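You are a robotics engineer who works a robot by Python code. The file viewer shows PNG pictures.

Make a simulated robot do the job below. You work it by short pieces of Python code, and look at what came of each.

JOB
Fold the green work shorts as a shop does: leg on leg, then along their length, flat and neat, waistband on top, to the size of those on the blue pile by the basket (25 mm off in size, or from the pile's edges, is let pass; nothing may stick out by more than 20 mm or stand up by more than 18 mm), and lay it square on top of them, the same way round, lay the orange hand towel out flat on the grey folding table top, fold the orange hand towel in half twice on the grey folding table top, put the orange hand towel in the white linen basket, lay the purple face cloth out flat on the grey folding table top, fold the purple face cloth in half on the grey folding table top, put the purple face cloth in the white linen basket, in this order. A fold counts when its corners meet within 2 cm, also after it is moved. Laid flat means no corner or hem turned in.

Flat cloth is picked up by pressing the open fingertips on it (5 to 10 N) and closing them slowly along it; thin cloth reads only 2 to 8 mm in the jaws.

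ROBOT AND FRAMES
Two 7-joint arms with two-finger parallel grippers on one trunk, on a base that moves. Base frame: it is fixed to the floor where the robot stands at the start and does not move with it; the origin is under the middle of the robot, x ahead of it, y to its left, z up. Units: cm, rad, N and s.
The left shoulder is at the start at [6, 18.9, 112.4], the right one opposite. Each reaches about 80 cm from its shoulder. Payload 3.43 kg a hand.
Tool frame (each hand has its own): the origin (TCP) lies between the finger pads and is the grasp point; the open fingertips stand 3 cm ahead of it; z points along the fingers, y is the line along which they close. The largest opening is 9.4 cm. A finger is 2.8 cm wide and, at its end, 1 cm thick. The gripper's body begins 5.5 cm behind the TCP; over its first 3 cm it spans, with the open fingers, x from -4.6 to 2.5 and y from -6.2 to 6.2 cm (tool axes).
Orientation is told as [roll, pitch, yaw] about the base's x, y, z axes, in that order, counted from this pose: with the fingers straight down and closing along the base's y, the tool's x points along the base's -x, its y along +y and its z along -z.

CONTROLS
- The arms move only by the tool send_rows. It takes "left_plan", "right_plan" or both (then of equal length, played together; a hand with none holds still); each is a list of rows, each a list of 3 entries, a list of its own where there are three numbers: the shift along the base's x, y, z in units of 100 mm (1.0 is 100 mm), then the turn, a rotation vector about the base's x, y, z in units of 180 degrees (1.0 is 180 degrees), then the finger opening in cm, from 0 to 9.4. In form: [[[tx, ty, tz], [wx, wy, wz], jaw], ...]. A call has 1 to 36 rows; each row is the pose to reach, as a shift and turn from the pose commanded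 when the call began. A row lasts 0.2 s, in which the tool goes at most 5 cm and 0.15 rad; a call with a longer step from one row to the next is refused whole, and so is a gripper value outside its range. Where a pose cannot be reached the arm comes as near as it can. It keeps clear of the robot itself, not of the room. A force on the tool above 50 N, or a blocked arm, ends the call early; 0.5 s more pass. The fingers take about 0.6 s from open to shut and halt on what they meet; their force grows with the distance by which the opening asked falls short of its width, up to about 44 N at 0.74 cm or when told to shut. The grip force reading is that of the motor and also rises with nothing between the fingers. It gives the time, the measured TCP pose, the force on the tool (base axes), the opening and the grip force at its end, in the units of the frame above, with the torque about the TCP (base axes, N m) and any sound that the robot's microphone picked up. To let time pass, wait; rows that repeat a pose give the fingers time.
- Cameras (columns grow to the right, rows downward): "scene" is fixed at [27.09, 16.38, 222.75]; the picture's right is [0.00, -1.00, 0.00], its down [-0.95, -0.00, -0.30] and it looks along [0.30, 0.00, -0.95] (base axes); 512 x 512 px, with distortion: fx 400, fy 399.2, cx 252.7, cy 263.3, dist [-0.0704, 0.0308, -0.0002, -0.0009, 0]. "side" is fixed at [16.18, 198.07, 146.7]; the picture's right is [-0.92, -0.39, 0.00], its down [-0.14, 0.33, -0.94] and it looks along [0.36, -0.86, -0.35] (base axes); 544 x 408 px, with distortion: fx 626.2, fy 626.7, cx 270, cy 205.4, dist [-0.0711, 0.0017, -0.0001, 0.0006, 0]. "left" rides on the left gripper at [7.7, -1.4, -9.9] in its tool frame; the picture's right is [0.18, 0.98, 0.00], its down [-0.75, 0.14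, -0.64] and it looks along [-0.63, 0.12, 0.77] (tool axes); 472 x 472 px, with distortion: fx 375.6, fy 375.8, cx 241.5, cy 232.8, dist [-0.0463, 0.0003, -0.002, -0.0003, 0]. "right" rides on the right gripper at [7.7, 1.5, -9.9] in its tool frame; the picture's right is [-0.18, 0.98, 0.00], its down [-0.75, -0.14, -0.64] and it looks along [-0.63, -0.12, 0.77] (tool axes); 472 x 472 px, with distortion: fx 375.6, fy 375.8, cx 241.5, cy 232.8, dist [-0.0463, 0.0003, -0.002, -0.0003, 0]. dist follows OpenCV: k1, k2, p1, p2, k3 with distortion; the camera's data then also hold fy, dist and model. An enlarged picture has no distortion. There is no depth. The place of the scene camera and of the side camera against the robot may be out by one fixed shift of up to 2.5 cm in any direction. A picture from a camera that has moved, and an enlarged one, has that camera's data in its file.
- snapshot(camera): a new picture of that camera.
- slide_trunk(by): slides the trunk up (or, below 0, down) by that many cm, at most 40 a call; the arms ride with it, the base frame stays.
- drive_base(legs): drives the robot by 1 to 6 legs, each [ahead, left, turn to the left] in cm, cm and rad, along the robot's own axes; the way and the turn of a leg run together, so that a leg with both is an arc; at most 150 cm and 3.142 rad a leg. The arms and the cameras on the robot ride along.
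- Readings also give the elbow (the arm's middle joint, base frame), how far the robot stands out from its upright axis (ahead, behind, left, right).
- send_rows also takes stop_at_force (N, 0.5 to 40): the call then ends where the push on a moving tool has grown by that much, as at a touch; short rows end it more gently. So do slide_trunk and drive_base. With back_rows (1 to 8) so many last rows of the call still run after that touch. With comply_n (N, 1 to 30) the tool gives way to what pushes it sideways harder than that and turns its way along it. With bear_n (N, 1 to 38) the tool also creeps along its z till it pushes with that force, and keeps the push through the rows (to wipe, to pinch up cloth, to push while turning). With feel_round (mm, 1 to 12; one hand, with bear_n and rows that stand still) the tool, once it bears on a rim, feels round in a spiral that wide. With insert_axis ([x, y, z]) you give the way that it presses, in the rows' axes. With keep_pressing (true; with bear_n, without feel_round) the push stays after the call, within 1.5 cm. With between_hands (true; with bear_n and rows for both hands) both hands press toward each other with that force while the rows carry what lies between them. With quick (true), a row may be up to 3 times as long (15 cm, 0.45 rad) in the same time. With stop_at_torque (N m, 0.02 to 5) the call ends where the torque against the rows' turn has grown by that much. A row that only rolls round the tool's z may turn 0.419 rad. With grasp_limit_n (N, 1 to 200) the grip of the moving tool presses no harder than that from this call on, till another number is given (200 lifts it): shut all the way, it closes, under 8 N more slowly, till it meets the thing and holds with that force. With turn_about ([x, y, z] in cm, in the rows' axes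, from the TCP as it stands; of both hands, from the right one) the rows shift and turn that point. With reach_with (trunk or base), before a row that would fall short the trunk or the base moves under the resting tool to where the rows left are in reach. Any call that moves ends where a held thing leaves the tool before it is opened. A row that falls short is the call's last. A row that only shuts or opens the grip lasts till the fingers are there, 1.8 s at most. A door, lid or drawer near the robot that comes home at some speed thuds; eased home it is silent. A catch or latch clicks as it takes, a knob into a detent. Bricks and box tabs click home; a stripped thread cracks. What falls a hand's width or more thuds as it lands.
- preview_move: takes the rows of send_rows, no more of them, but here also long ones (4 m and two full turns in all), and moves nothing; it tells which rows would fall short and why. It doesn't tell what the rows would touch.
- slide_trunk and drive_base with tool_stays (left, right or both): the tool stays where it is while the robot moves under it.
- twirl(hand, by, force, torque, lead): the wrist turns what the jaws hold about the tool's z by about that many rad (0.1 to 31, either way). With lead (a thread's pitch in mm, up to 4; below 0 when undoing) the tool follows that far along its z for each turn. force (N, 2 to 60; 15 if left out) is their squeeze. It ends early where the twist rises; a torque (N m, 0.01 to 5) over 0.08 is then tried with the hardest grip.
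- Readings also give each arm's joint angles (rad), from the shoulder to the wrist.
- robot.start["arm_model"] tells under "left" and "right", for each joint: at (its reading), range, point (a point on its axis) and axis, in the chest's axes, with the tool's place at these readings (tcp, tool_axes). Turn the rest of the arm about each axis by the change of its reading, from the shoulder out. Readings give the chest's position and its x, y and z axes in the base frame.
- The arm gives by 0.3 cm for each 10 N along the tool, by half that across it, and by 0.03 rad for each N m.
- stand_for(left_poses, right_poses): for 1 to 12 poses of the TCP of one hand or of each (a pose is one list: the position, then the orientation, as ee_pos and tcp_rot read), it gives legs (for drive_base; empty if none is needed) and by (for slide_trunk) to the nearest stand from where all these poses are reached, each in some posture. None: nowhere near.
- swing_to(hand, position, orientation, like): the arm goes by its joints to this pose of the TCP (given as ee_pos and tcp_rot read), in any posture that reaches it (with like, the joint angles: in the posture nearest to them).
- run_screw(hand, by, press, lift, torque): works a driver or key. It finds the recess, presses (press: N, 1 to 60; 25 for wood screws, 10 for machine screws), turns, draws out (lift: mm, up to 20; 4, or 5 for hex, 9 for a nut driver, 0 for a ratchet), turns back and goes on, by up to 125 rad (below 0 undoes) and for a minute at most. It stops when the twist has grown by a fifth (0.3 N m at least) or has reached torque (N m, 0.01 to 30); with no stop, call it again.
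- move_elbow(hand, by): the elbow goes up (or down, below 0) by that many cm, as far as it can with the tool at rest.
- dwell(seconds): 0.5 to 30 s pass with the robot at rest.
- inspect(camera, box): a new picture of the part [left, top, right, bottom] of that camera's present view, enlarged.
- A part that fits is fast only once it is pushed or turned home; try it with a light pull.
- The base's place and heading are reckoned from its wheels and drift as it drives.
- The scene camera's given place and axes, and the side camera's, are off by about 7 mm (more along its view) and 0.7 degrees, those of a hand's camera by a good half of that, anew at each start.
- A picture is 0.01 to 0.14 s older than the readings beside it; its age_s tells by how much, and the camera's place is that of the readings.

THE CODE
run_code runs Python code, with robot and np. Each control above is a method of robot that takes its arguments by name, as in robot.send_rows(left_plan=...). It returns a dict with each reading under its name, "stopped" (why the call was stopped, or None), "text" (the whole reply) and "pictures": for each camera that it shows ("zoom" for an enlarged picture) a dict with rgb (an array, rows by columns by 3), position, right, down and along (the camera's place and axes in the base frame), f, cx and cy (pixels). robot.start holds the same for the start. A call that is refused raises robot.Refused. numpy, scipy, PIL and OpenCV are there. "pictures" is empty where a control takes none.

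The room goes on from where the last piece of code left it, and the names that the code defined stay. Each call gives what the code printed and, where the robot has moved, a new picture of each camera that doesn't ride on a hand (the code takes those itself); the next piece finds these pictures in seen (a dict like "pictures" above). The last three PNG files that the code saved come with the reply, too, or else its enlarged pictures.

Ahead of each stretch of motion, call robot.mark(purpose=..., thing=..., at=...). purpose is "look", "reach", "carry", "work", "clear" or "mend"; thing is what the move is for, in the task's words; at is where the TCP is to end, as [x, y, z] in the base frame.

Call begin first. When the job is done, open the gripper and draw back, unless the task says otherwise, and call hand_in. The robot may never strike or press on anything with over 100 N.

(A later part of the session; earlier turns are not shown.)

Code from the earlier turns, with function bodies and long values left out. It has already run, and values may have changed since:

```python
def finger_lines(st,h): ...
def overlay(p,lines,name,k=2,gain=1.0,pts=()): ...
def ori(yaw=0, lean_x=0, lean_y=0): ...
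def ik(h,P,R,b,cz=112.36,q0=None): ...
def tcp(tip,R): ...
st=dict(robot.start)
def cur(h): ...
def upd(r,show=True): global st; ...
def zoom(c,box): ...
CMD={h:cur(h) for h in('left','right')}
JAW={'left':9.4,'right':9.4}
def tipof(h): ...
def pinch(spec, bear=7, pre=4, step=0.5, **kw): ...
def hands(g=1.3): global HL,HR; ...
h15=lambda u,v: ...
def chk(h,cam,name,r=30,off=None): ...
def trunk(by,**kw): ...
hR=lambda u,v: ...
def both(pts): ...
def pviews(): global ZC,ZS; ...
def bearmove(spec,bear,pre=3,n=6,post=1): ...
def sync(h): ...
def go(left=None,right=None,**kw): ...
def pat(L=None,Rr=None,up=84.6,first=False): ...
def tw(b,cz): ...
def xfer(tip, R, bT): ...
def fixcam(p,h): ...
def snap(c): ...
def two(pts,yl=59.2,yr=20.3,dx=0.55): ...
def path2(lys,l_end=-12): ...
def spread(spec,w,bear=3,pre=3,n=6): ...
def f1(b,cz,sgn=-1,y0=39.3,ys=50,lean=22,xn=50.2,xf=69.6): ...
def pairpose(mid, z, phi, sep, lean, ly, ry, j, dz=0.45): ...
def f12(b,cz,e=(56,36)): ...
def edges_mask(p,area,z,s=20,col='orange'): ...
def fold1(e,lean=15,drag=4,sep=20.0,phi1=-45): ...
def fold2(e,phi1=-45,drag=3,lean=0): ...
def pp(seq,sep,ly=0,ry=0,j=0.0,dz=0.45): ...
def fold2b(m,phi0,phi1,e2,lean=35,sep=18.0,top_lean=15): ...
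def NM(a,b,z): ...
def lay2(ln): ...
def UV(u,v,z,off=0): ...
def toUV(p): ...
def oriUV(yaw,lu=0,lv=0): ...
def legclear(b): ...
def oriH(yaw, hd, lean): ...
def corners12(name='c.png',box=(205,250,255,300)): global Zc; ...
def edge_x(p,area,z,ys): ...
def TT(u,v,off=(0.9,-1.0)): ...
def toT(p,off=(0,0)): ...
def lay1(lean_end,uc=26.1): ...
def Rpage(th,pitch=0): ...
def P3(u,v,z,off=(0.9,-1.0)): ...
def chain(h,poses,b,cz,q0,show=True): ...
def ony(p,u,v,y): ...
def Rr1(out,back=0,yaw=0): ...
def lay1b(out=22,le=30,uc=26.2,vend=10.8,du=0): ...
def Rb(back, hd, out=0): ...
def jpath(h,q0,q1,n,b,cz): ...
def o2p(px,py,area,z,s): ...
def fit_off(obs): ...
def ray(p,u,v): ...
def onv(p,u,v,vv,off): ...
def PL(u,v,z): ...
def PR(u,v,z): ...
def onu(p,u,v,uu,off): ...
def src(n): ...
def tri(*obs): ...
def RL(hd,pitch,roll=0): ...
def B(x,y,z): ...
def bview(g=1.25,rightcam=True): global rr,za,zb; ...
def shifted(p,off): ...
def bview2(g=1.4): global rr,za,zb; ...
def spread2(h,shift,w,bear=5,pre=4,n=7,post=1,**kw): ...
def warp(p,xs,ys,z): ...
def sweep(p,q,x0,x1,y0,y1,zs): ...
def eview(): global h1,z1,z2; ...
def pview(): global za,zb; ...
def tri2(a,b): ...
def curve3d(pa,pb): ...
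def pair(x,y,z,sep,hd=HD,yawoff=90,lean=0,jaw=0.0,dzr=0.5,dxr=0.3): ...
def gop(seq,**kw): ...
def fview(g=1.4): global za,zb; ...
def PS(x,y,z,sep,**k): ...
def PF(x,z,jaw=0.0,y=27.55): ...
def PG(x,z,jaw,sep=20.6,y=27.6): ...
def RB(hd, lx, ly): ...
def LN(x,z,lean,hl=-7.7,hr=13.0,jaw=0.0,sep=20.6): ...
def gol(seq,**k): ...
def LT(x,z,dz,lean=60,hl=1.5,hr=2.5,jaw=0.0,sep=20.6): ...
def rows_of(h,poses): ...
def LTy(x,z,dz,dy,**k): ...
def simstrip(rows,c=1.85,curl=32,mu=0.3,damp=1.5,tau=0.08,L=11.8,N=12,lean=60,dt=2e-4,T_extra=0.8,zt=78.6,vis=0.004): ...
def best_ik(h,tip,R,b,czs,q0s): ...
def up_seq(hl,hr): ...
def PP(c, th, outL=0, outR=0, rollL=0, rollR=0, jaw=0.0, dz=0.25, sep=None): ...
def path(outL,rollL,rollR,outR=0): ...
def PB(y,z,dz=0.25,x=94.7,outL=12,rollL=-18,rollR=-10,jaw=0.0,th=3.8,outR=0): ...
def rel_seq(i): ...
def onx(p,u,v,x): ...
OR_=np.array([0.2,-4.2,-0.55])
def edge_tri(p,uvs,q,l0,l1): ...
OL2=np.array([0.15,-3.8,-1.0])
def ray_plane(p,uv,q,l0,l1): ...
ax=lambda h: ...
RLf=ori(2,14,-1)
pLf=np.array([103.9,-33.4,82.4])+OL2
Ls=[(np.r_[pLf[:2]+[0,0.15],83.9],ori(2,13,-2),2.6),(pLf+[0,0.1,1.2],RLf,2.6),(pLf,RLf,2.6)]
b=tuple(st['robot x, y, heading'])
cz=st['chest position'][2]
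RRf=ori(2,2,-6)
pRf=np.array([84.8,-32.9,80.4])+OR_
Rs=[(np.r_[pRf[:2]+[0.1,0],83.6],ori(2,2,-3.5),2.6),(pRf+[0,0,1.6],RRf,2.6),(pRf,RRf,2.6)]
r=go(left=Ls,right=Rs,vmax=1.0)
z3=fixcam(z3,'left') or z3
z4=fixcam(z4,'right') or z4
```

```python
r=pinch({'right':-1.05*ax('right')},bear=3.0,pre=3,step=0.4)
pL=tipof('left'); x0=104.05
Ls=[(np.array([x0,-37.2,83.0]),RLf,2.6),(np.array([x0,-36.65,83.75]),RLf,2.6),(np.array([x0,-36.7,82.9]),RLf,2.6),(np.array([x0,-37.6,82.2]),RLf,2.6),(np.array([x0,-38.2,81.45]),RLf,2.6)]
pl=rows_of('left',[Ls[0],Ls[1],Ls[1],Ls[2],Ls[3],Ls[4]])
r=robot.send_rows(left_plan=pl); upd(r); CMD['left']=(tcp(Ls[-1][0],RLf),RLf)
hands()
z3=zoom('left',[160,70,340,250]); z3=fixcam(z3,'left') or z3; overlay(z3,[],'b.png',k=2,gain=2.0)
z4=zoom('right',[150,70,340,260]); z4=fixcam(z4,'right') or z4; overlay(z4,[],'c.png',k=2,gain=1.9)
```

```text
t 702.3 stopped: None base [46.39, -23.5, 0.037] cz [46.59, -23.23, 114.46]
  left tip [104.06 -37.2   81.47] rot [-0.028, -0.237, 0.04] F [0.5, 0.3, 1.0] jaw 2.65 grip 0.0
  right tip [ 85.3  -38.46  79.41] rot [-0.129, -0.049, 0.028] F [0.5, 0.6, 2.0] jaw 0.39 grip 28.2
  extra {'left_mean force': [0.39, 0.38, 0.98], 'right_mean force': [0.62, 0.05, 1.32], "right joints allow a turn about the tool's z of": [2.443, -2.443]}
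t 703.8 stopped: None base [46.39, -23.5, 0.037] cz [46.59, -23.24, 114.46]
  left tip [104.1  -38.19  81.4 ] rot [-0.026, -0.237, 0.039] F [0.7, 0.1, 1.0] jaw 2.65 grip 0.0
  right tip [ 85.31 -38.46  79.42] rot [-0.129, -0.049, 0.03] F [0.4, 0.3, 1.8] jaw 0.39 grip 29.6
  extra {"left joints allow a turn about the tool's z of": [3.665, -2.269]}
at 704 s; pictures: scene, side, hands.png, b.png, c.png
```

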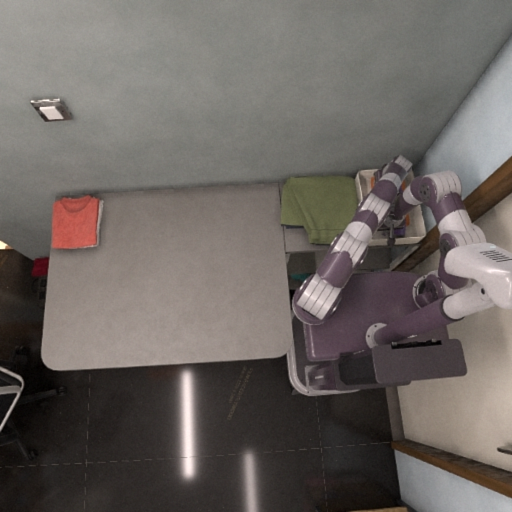

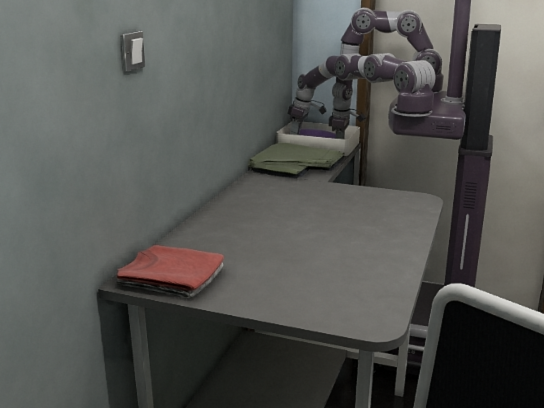

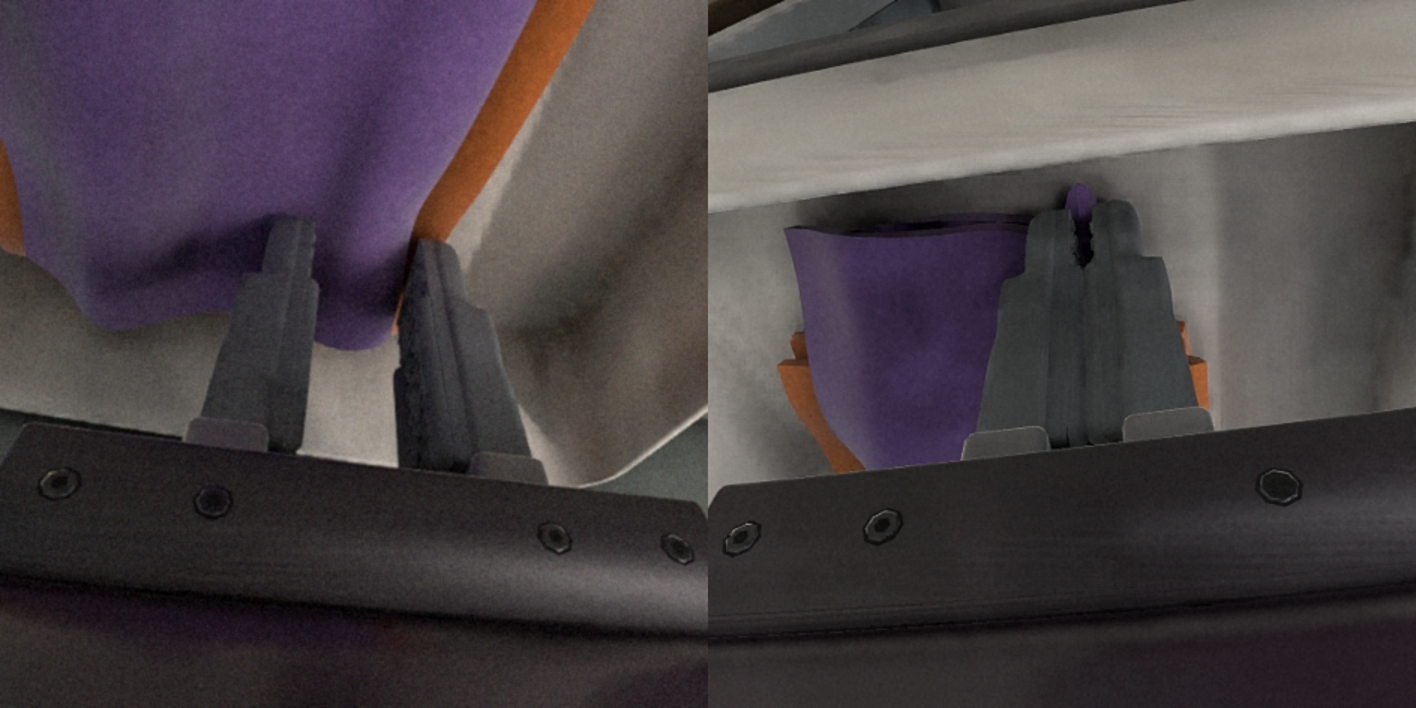

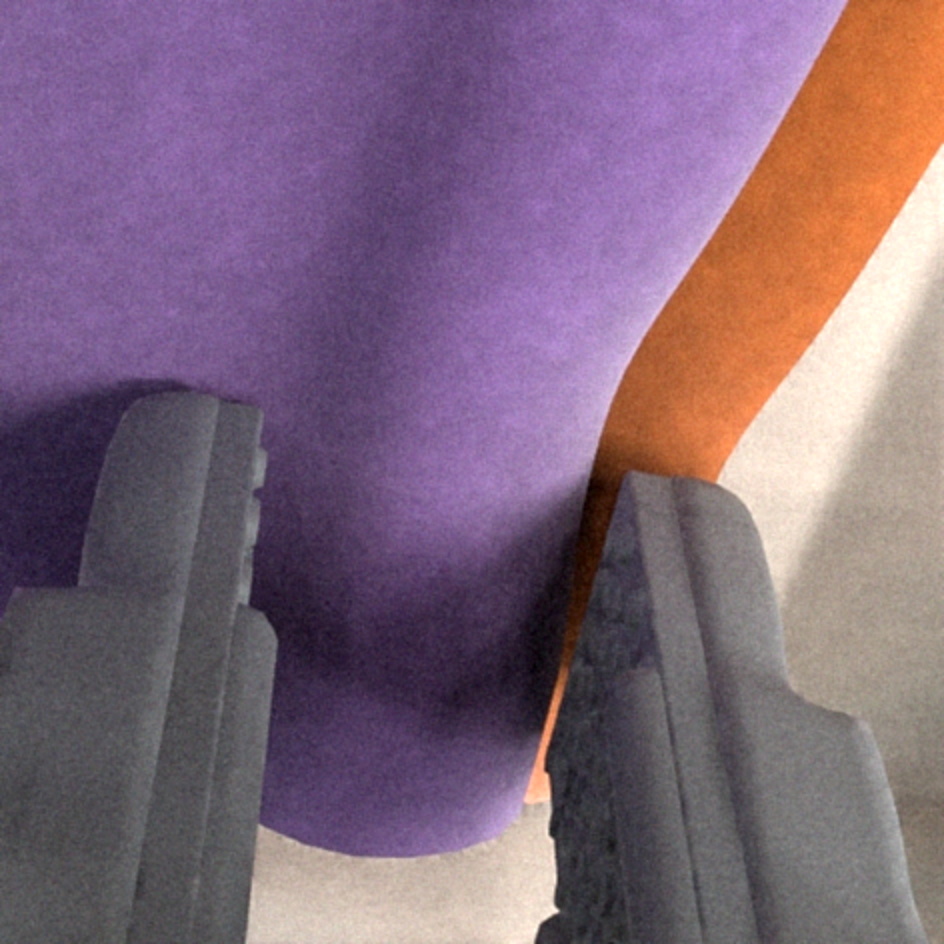

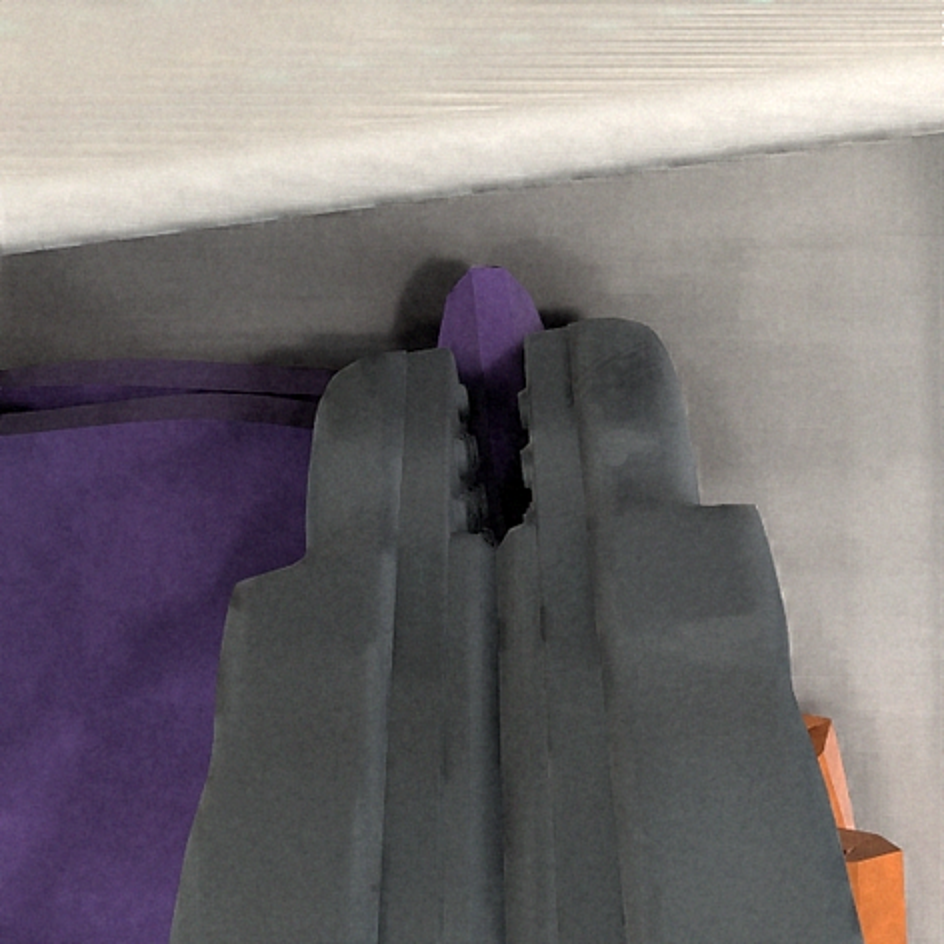

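```python
P=lambda y,z:(np.array([104.05,y,z]),RLf,2.6)
Ls=[P(-38.0,83.0),P(-36.8,83.6),P(-36.3,83.4),P(-36.3,82.5),P(-36.35,81.8),P(-36.6,81.75),P(-37.3,81.75),P(-38.0,81.7),P(-38.5,81.55)]
r=robot.send_rows(left_plan=rows_of('left',Ls)); upd(r); CMD['left']=(tcp(Ls[-1][0],RLf),RLf)
hands()
z3=zoom('left',[160,70,340,250]); z3=fixcam(z3,'left') or z3; overlay(z3,[],'b.png',k=2,gain=2.0)
za=zoom('scene',[365,170,430,245]); overlay(za,[],'a.png',k=2,gain=1.3)
```

```text
t 706.0 stopped: None base [46.39, -23.5, 0.037] cz [46.59, -23.24, 114.46]
  left tip [104.06 -38.48  81.55] rot [-0.028, -0.237, 0.039] F [0.4, 0.5, 1.0] jaw 2.65 grip 0.3
  right tip [ 85.31 -38.46  79.42] rot [-0.129, -0.049, 0.03] F [0.4, 0.4, 1.7] jaw 0.39 grip 29.1
  extra {"left joints allow a turn about the tool's z of": [3.665, -2.269]}
at 706 s; pictures: scene, side, hands.png, b.png, a.png
```

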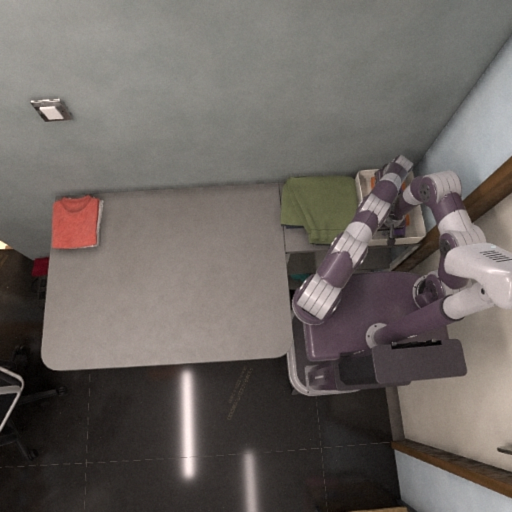

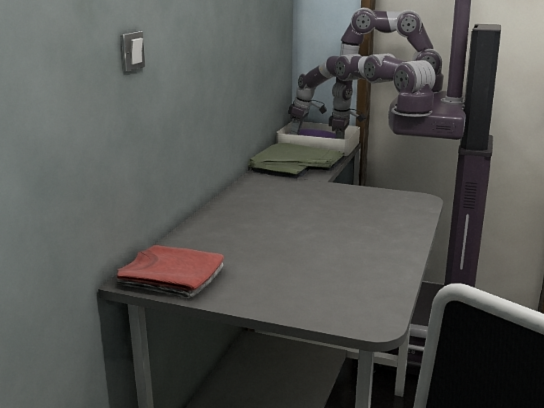

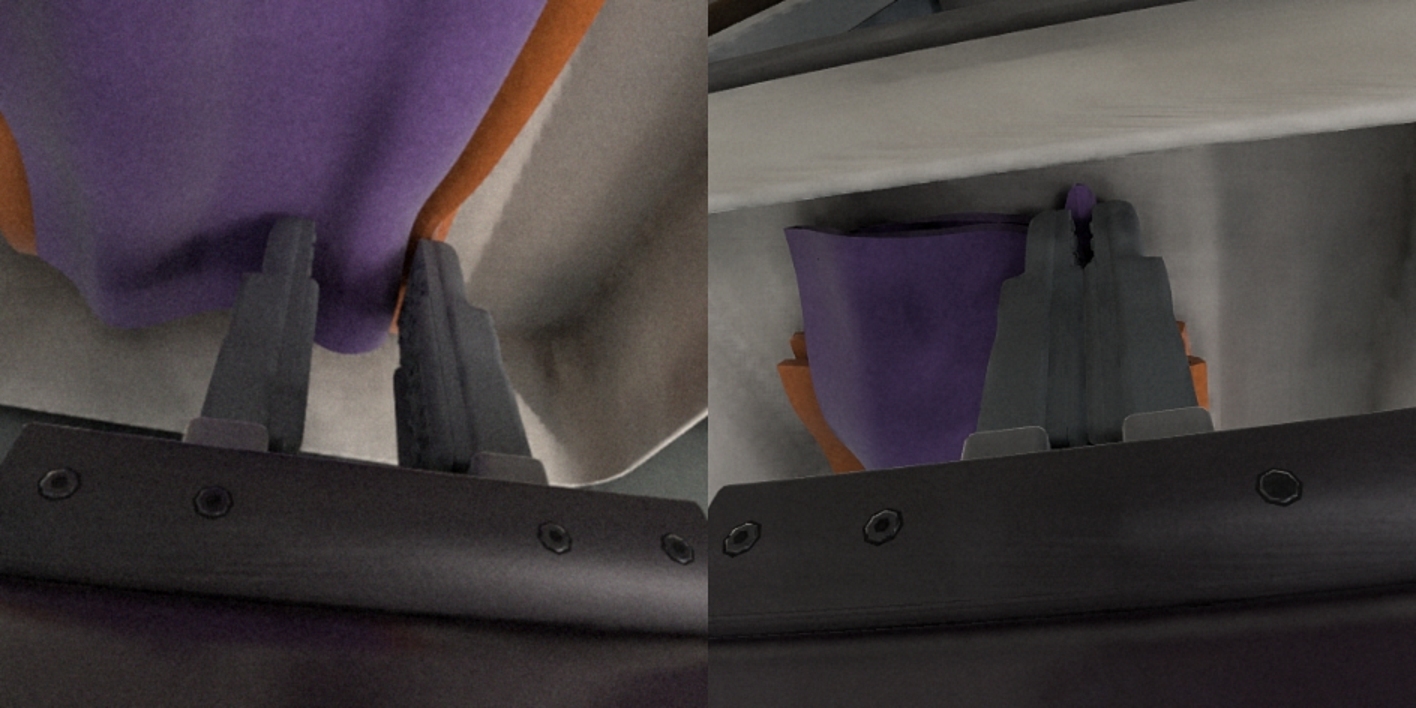

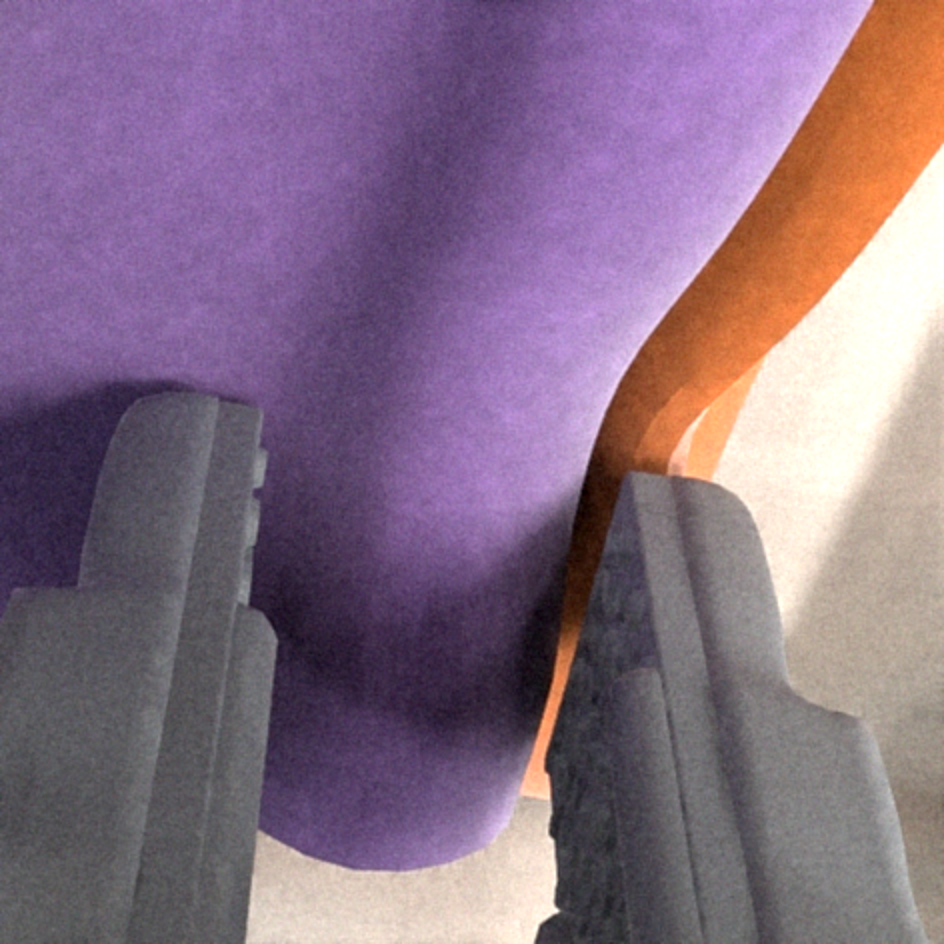

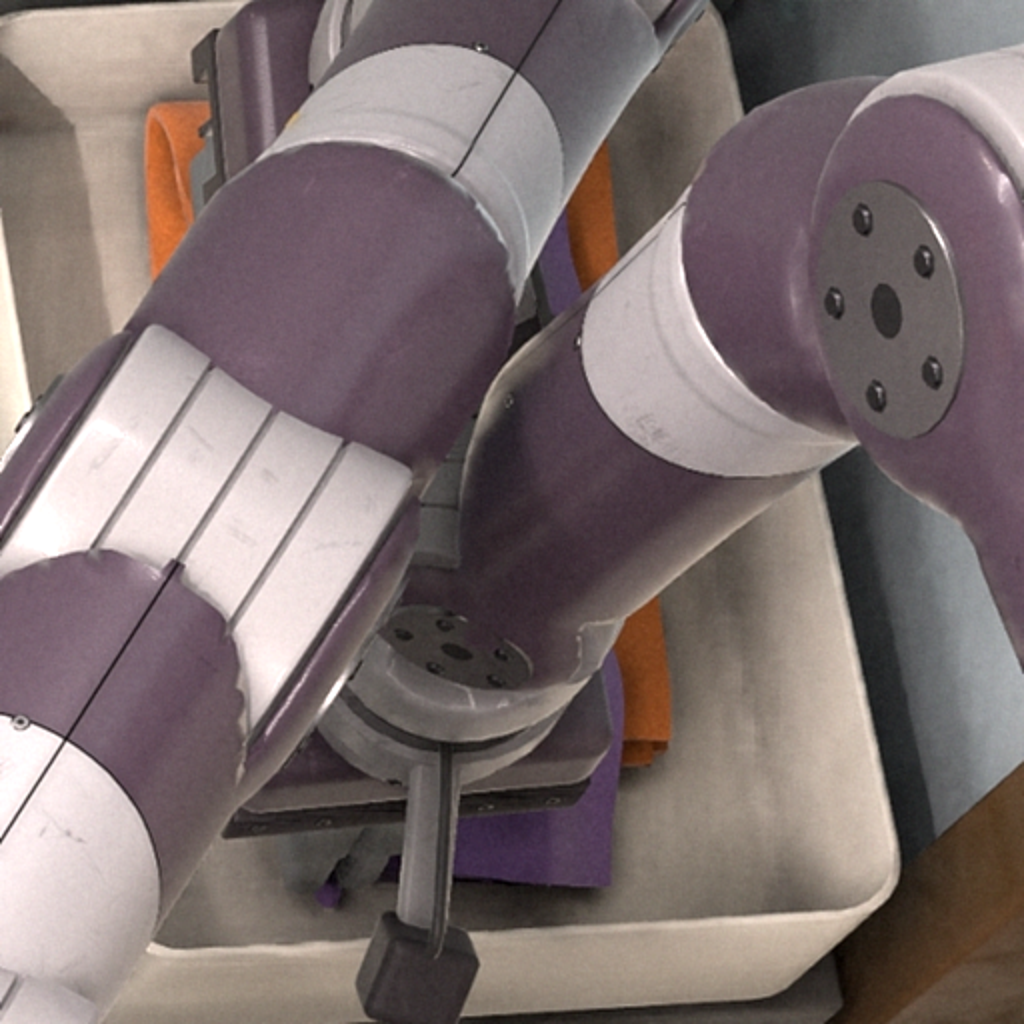

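```python
P=lambda y,z,j:(np.array([104.05,y,z]),RLf,j)
Ls=[P(-38.3,82.8,2.6),P(-37.7,83.6,2.0),P(-37.4,83.5,2.0),P(-37.35,82.6,2.0),P(-37.4,81.9,2.0),P(-37.45,81.5,2.0)]
r=robot.send_rows(left_plan=rows_of('left',Ls)); upd(r); CMD['left']=(tcp(Ls[-1][0],RLf),RLf); JAW['left']=2.0
z3=zoom('left',[160,70,340,250]); z3=fixcam(z3,'left') or z3; overlay(z3,[],'b.png',k=2,gain=2.0)
```

```text
t 707.5 stopped: None base [46.39, -23.5, 0.037] cz [46.59, -23.24, 114.45]
  left tip [104.09 -37.41  81.51] rot [-0.026, -0.236, 0.038] F [0.5, -0.1, 1.1] jaw 1.85 grip 0.0
  right tip [ 85.31 -38.47  79.42] rot [-0.129, -0.049, 0.03] F [0.1, 0.2, 1.8] jaw 0.39 grip 29.1
  extra {"left joints allow a turn about the tool's z of": [3.665, -2.269]}
at 708 s; pictures: scene, side, b.png
```

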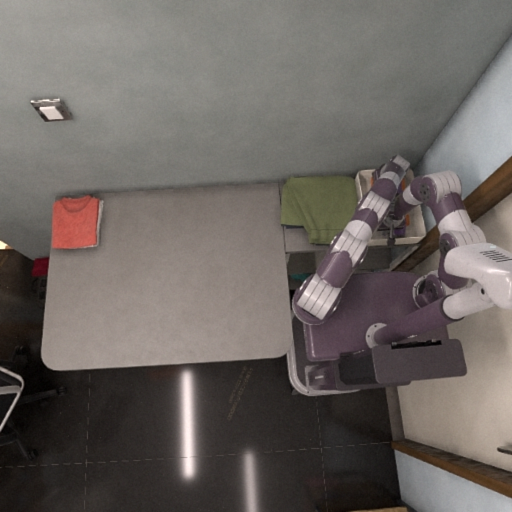

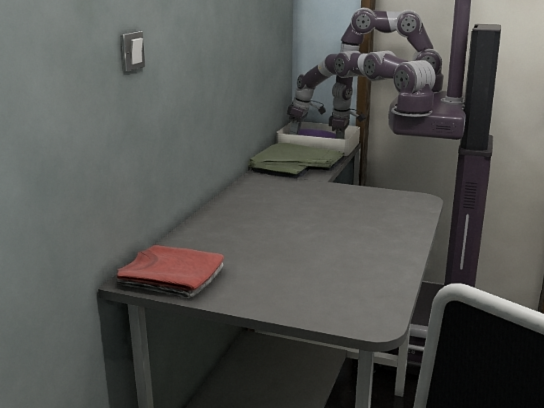

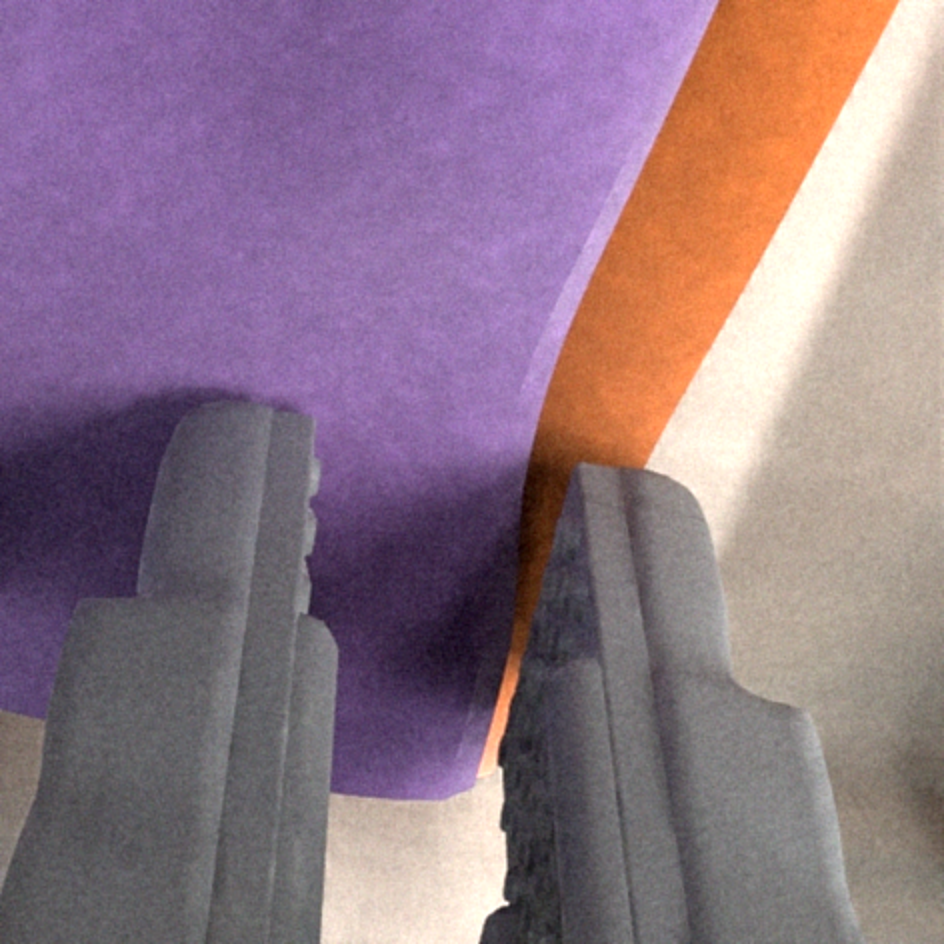

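```python
aL=ax('left'); rows=[]
for s in (0.25,0.5,0.75,1.0,1.0):
    rows.append([list(map(float,-aL*0.75*s/10)),[0,0,0],float(1.85*(1-s))])
r=robot.send_rows(left_plan=rows); upd(r); JAW['left']=0.0; sync('left')
z3=zoom('left',[160,70,340,250]); z3=fixcam(z3,'left') or z3; overlay(z3,[],'b.png',k=2,gain=2.0)
zb=zoom('side',[272,112,322,150]); overlay(zb,[],'c.png',k=2,gain=1.8)
za=zoom('scene',[366,171,390,195]); overlay(za,[[p-OL2 for p in l] for l in finger_lines(st,'left')],'a.png',k=2,gain=1.5)
```

```text
t 708.7 stopped: None base [46.39, -23.5, 0.037] cz [46.59, -23.24, 114.45]
  left tip [104.11 -38.18  81.52] rot [-0.024, -0.243, 0.039] F [0.4, 0.4, 0.9] jaw 0.21 grip 0.1
  right tip [ 85.31 -38.47  79.42] rot [-0.129, -0.049, 0.028] F [0.3, -0.2, 1.8] jaw 0.39 grip 29.5
  extra {"left joints allow a turn about the tool's z of": [3.665, -2.269]}
at 709 s; pictures: scene, side, b.png, c.png, a.png
```

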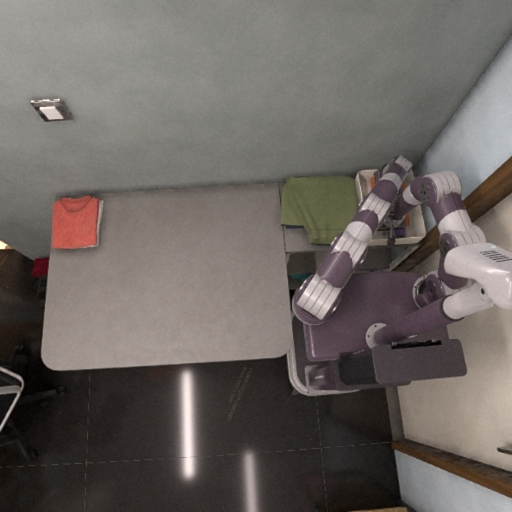

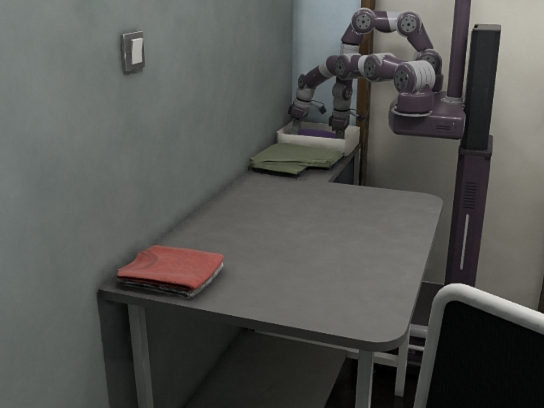

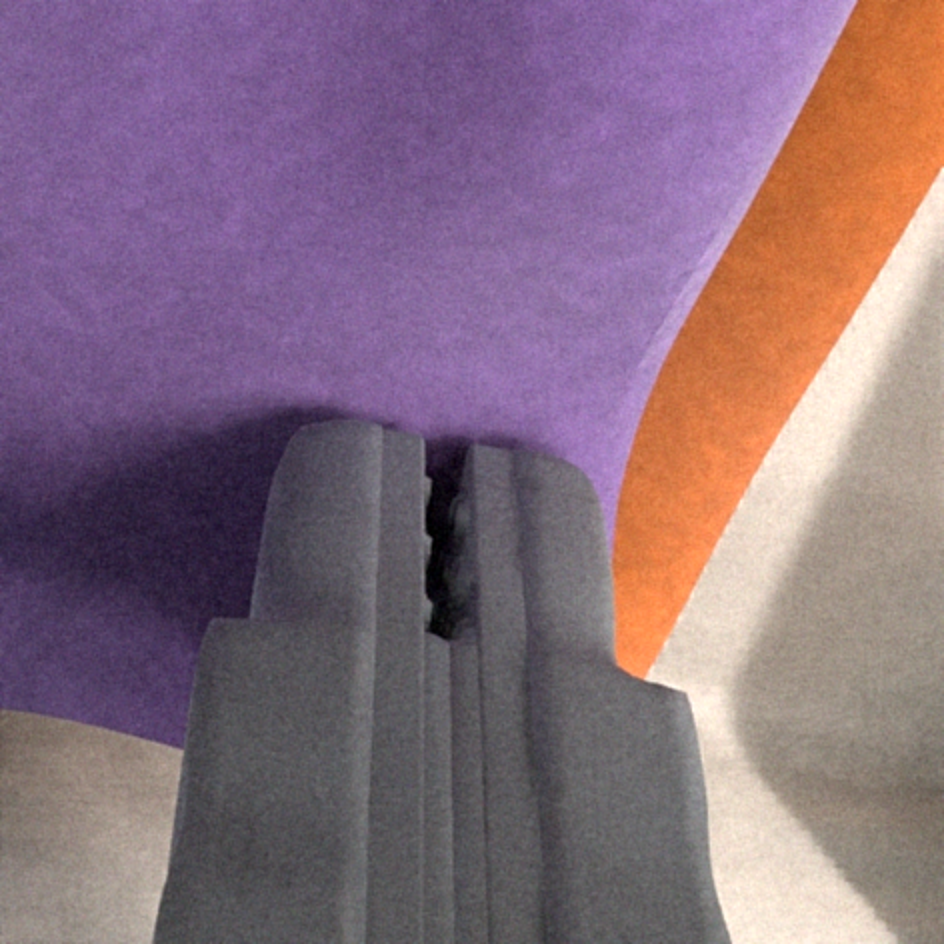

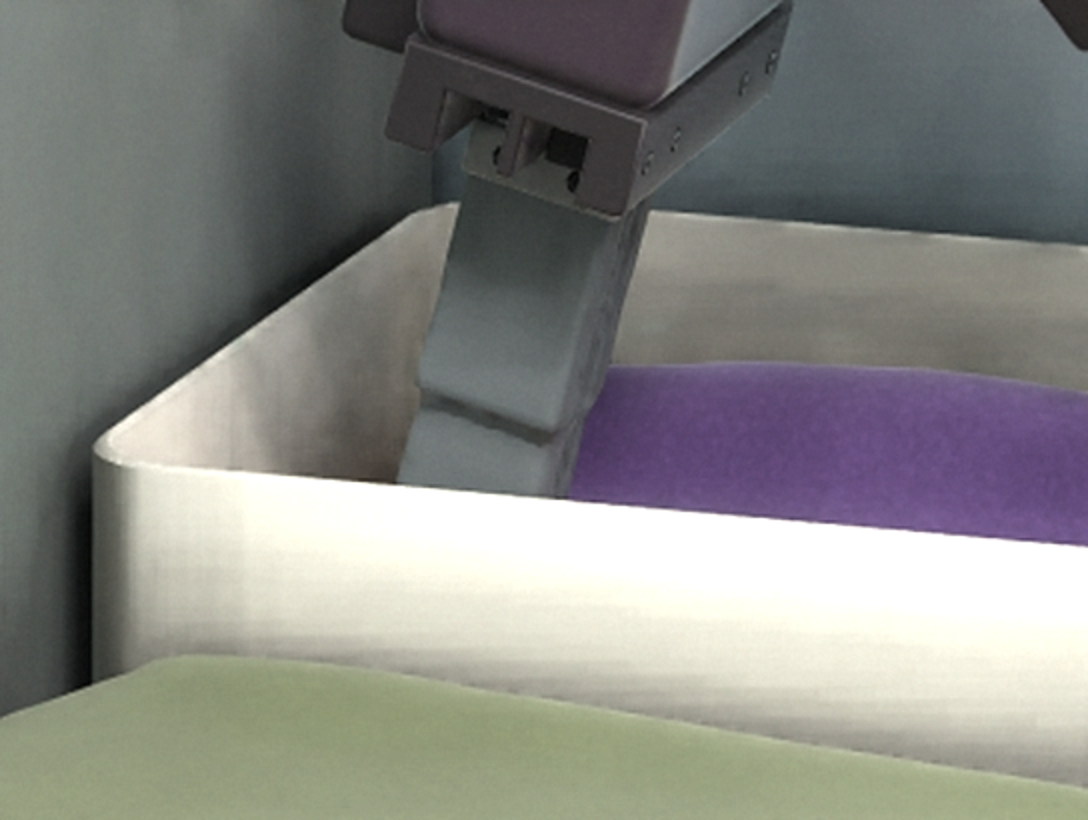

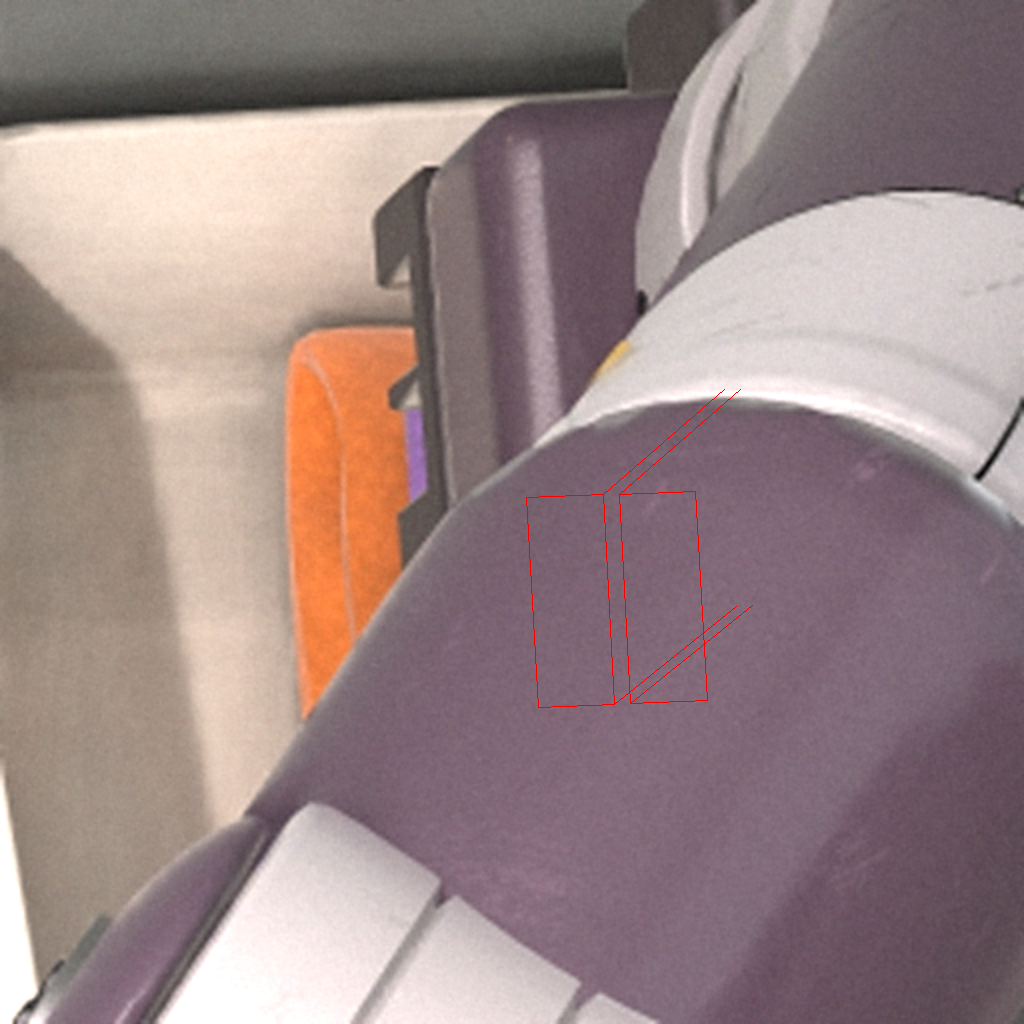

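```python
Ls=[P(-37.95,81.6,1.2),P(-37.55,81.6,2.5),P(-37.55,81.3,2.5),P(-37.55,80.95,2.5)]
r=robot.send_rows(left_plan=rows_of('left',Ls)); upd(r); CMD['left']=(tcp(Ls[-1][0],RLf),RLf); JAW['left']=2.5
z3=zoom('left',[160,70,340,250]); z3=fixcam(z3,'left') or z3; overlay(z3,[],'b.png',k=2,gain=2.0)
```

```text
t 709.8 stopped: None base [46.39, -23.5, 0.037] cz [46.58, -23.24, 114.46]
  left tip [104.06 -37.61  80.99] rot [-0.033, -0.241, 0.04] F [0.4, 0.7, 1.7] jaw 2.5 grip 0.0
  right tip [ 85.3  -38.47  79.43] rot [-0.129, -0.049, 0.028] F [0.3, 0.0, 1.7] jaw 0.39 grip 29.6
  extra {"left joints allow a turn about the tool's z of": [3.665, -2.269]}
at 710 s; pictures: scene, side, b.png
```

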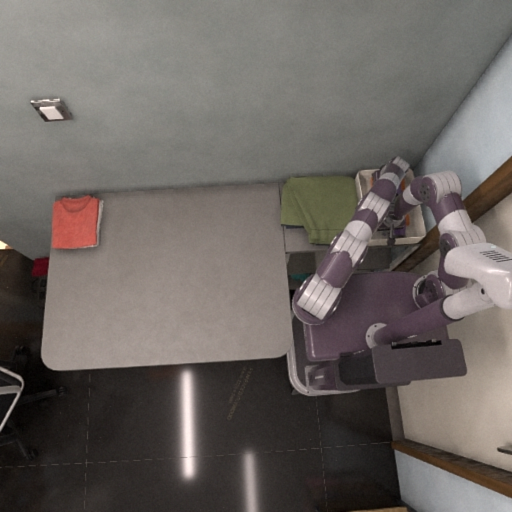

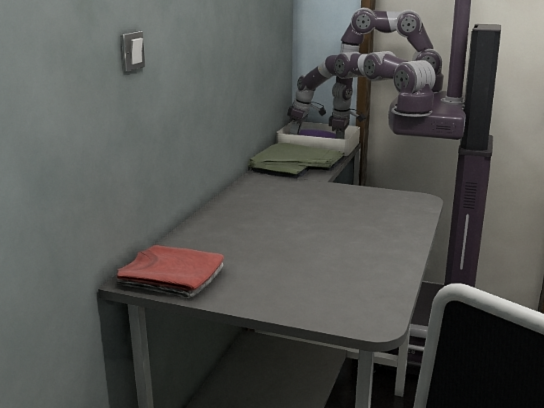

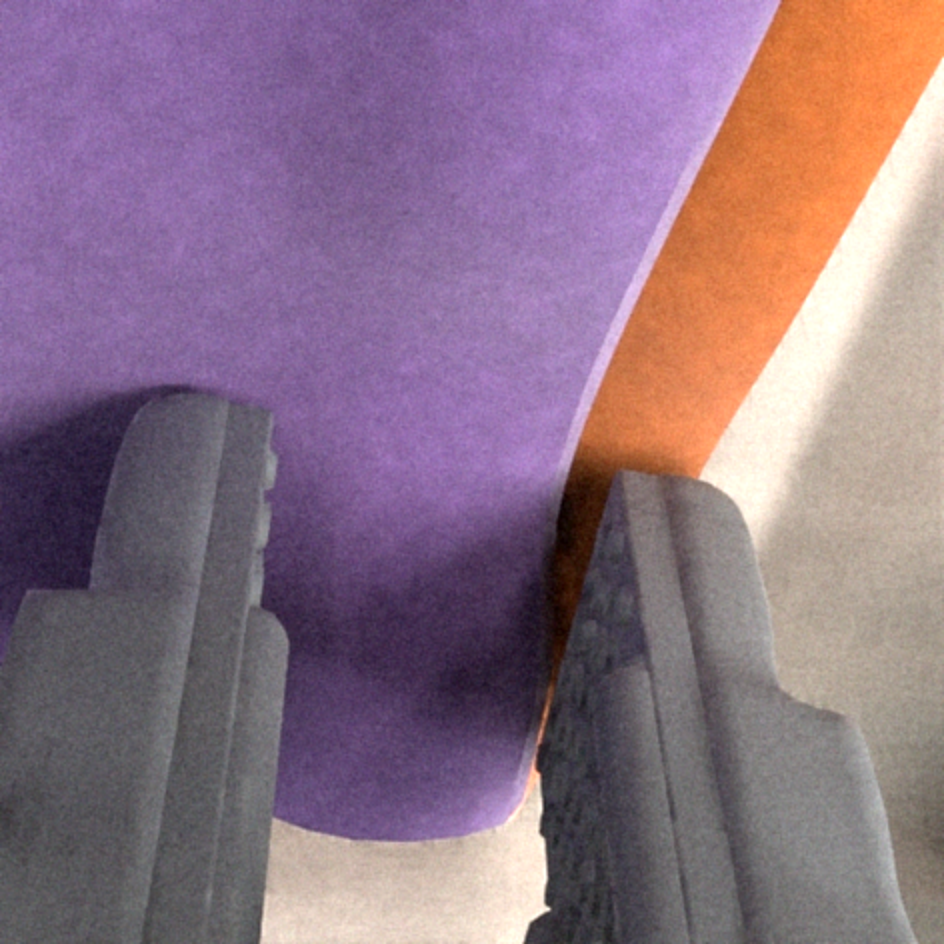

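```python
aL=ax('left'); rows=[]
for s in (0.17,0.34,0.5,0.67,0.84,1.0,1.0):
    d=-aL*1.05*s+np.array([0,0,0.15*max(0,s-0.4)/0.6])
    rows.append([list(map(float,d/10)),[0,0,0],float(2.5*(1-s))])
r=robot.send_rows(left_plan=rows); upd(r); JAW['left']=0.0; sync('left')
z3=zoom('left',[160,70,340,250]); z3=fixcam(z3,'left') or z3; overlay(z3,[],'b.png',k=2,gain=2.0)
za=zoom('scene',[366,171,390,195]); overlay(za,[],'a.png',k=2,gain=1.5)
```

```text
t 711.3 stopped: None base [46.39, -23.5, 0.037] cz [46.55, -23.26, 114.46]
  left tip [104.06 -38.69  81.21] rot [-0.03, -0.237, 0.038] F [-0.1, 0.0, 3.3] jaw 0.42 grip 43.9
  right tip [ 85.3  -38.48  79.43] rot [-0.131, -0.051, 0.028] F [0.8, 0.0, 2.1] jaw 0.39 grip 29.4
  extra {"left joints allow a turn about the tool's z of": [2.793, -2.269]}
at 711 s; pictures: scene, side, b.png, a.png
```

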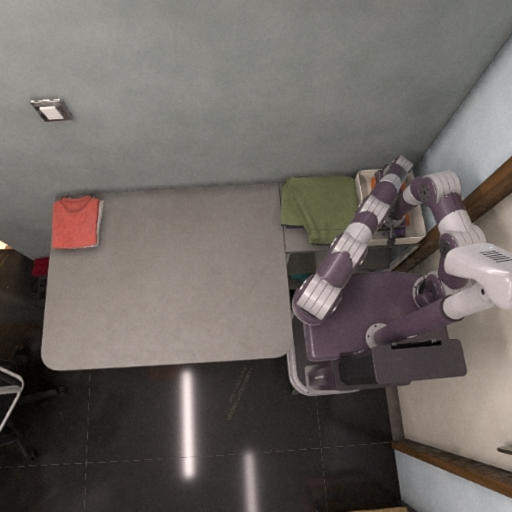

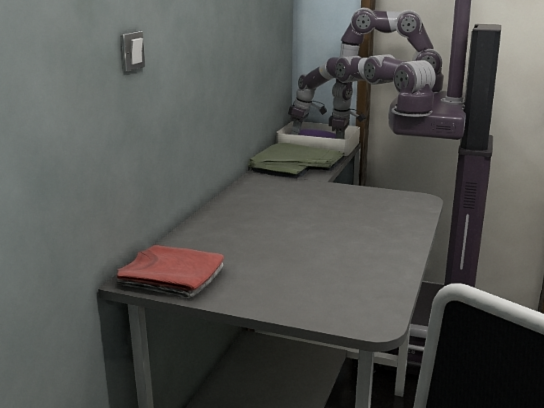

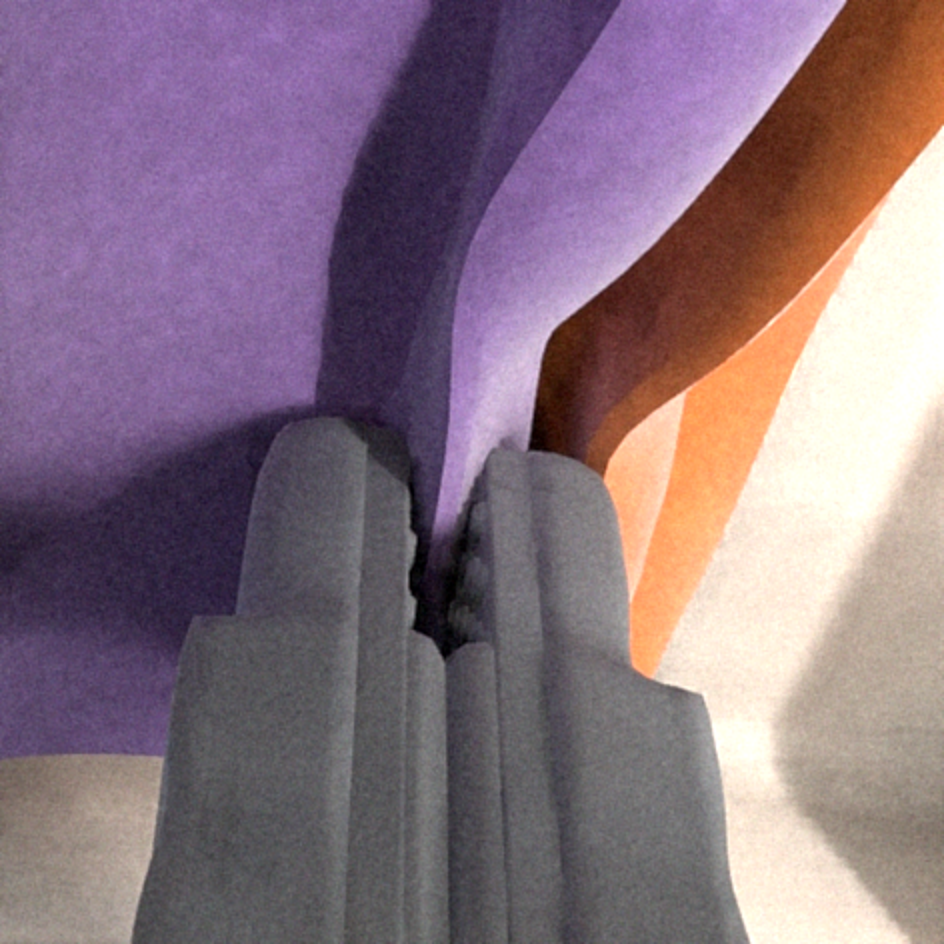

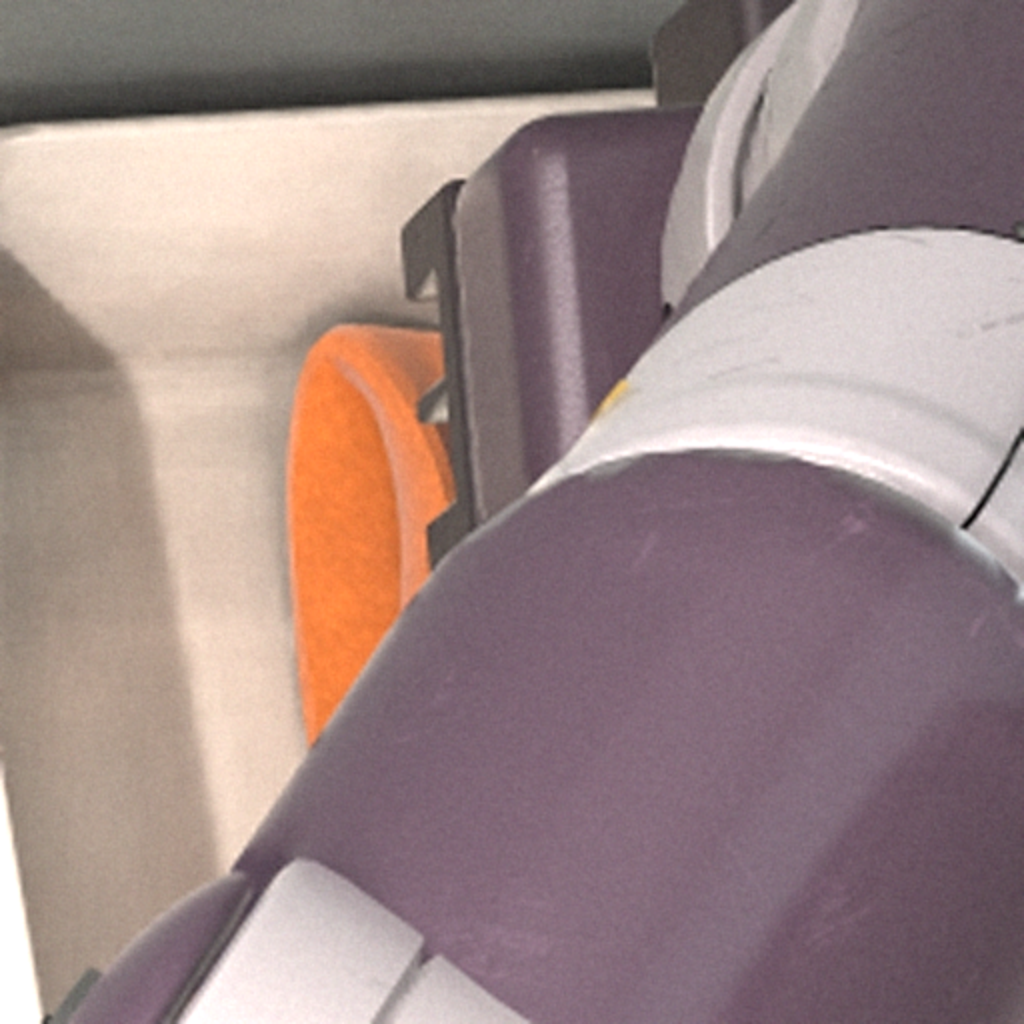

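```python
pL=tipof('left'); pR=tipof('right'); RRf=cur('right')[1]
Ls=[(pL+[0,0.1,1.0],RLf,0.0),(pL+[0,0.5,2.1],RLf,0.0)]
Rs=[(pR+[0,0,1.8],ori(2,1,-6),0.0),(pR+[-0.3,0.2,3.7],ori(2,0,-5),0.0)]
r=go(left=Ls,right=Rs,vmax=1.2); print(r['stopped'],st['right_joint angles'])
hands()
za=zoom('scene',[365,170,430,245]); overlay(za,[],'a.png',k=2,gain=1.3)
zb=zoom('side',[272,112,362,152]); overlay(zb,[],'b.png',k=2,gain=1.8)
```

```text
t 712.8 stopped: None base [46.39, -23.5, 0.037] cz [46.61, -23.29, 114.43]
  left tip [104.07 -38.12  83.22] rot [-0.029, -0.243, 0.04] F [0.2, 0.1, 0.7] jaw 0.42 grip 44.0
  right tip [ 84.99 -38.26  83.07] rot [-0.093, 0.002, 0.04] F [0.2, -0.5, -0.1] jaw 0.39 grip 29.3
  extra {"left joints allow a turn about the tool's z of": [3.665, -2.269], "right joints allow a turn about the tool's z of": [2.618, -1.396]}
None [-0.141, 0.461, 0.674, 1.791, -0.387, 0.246, 0.52]
at 713 s; pictures: scene, side, hands.png, a.png, b.png
```

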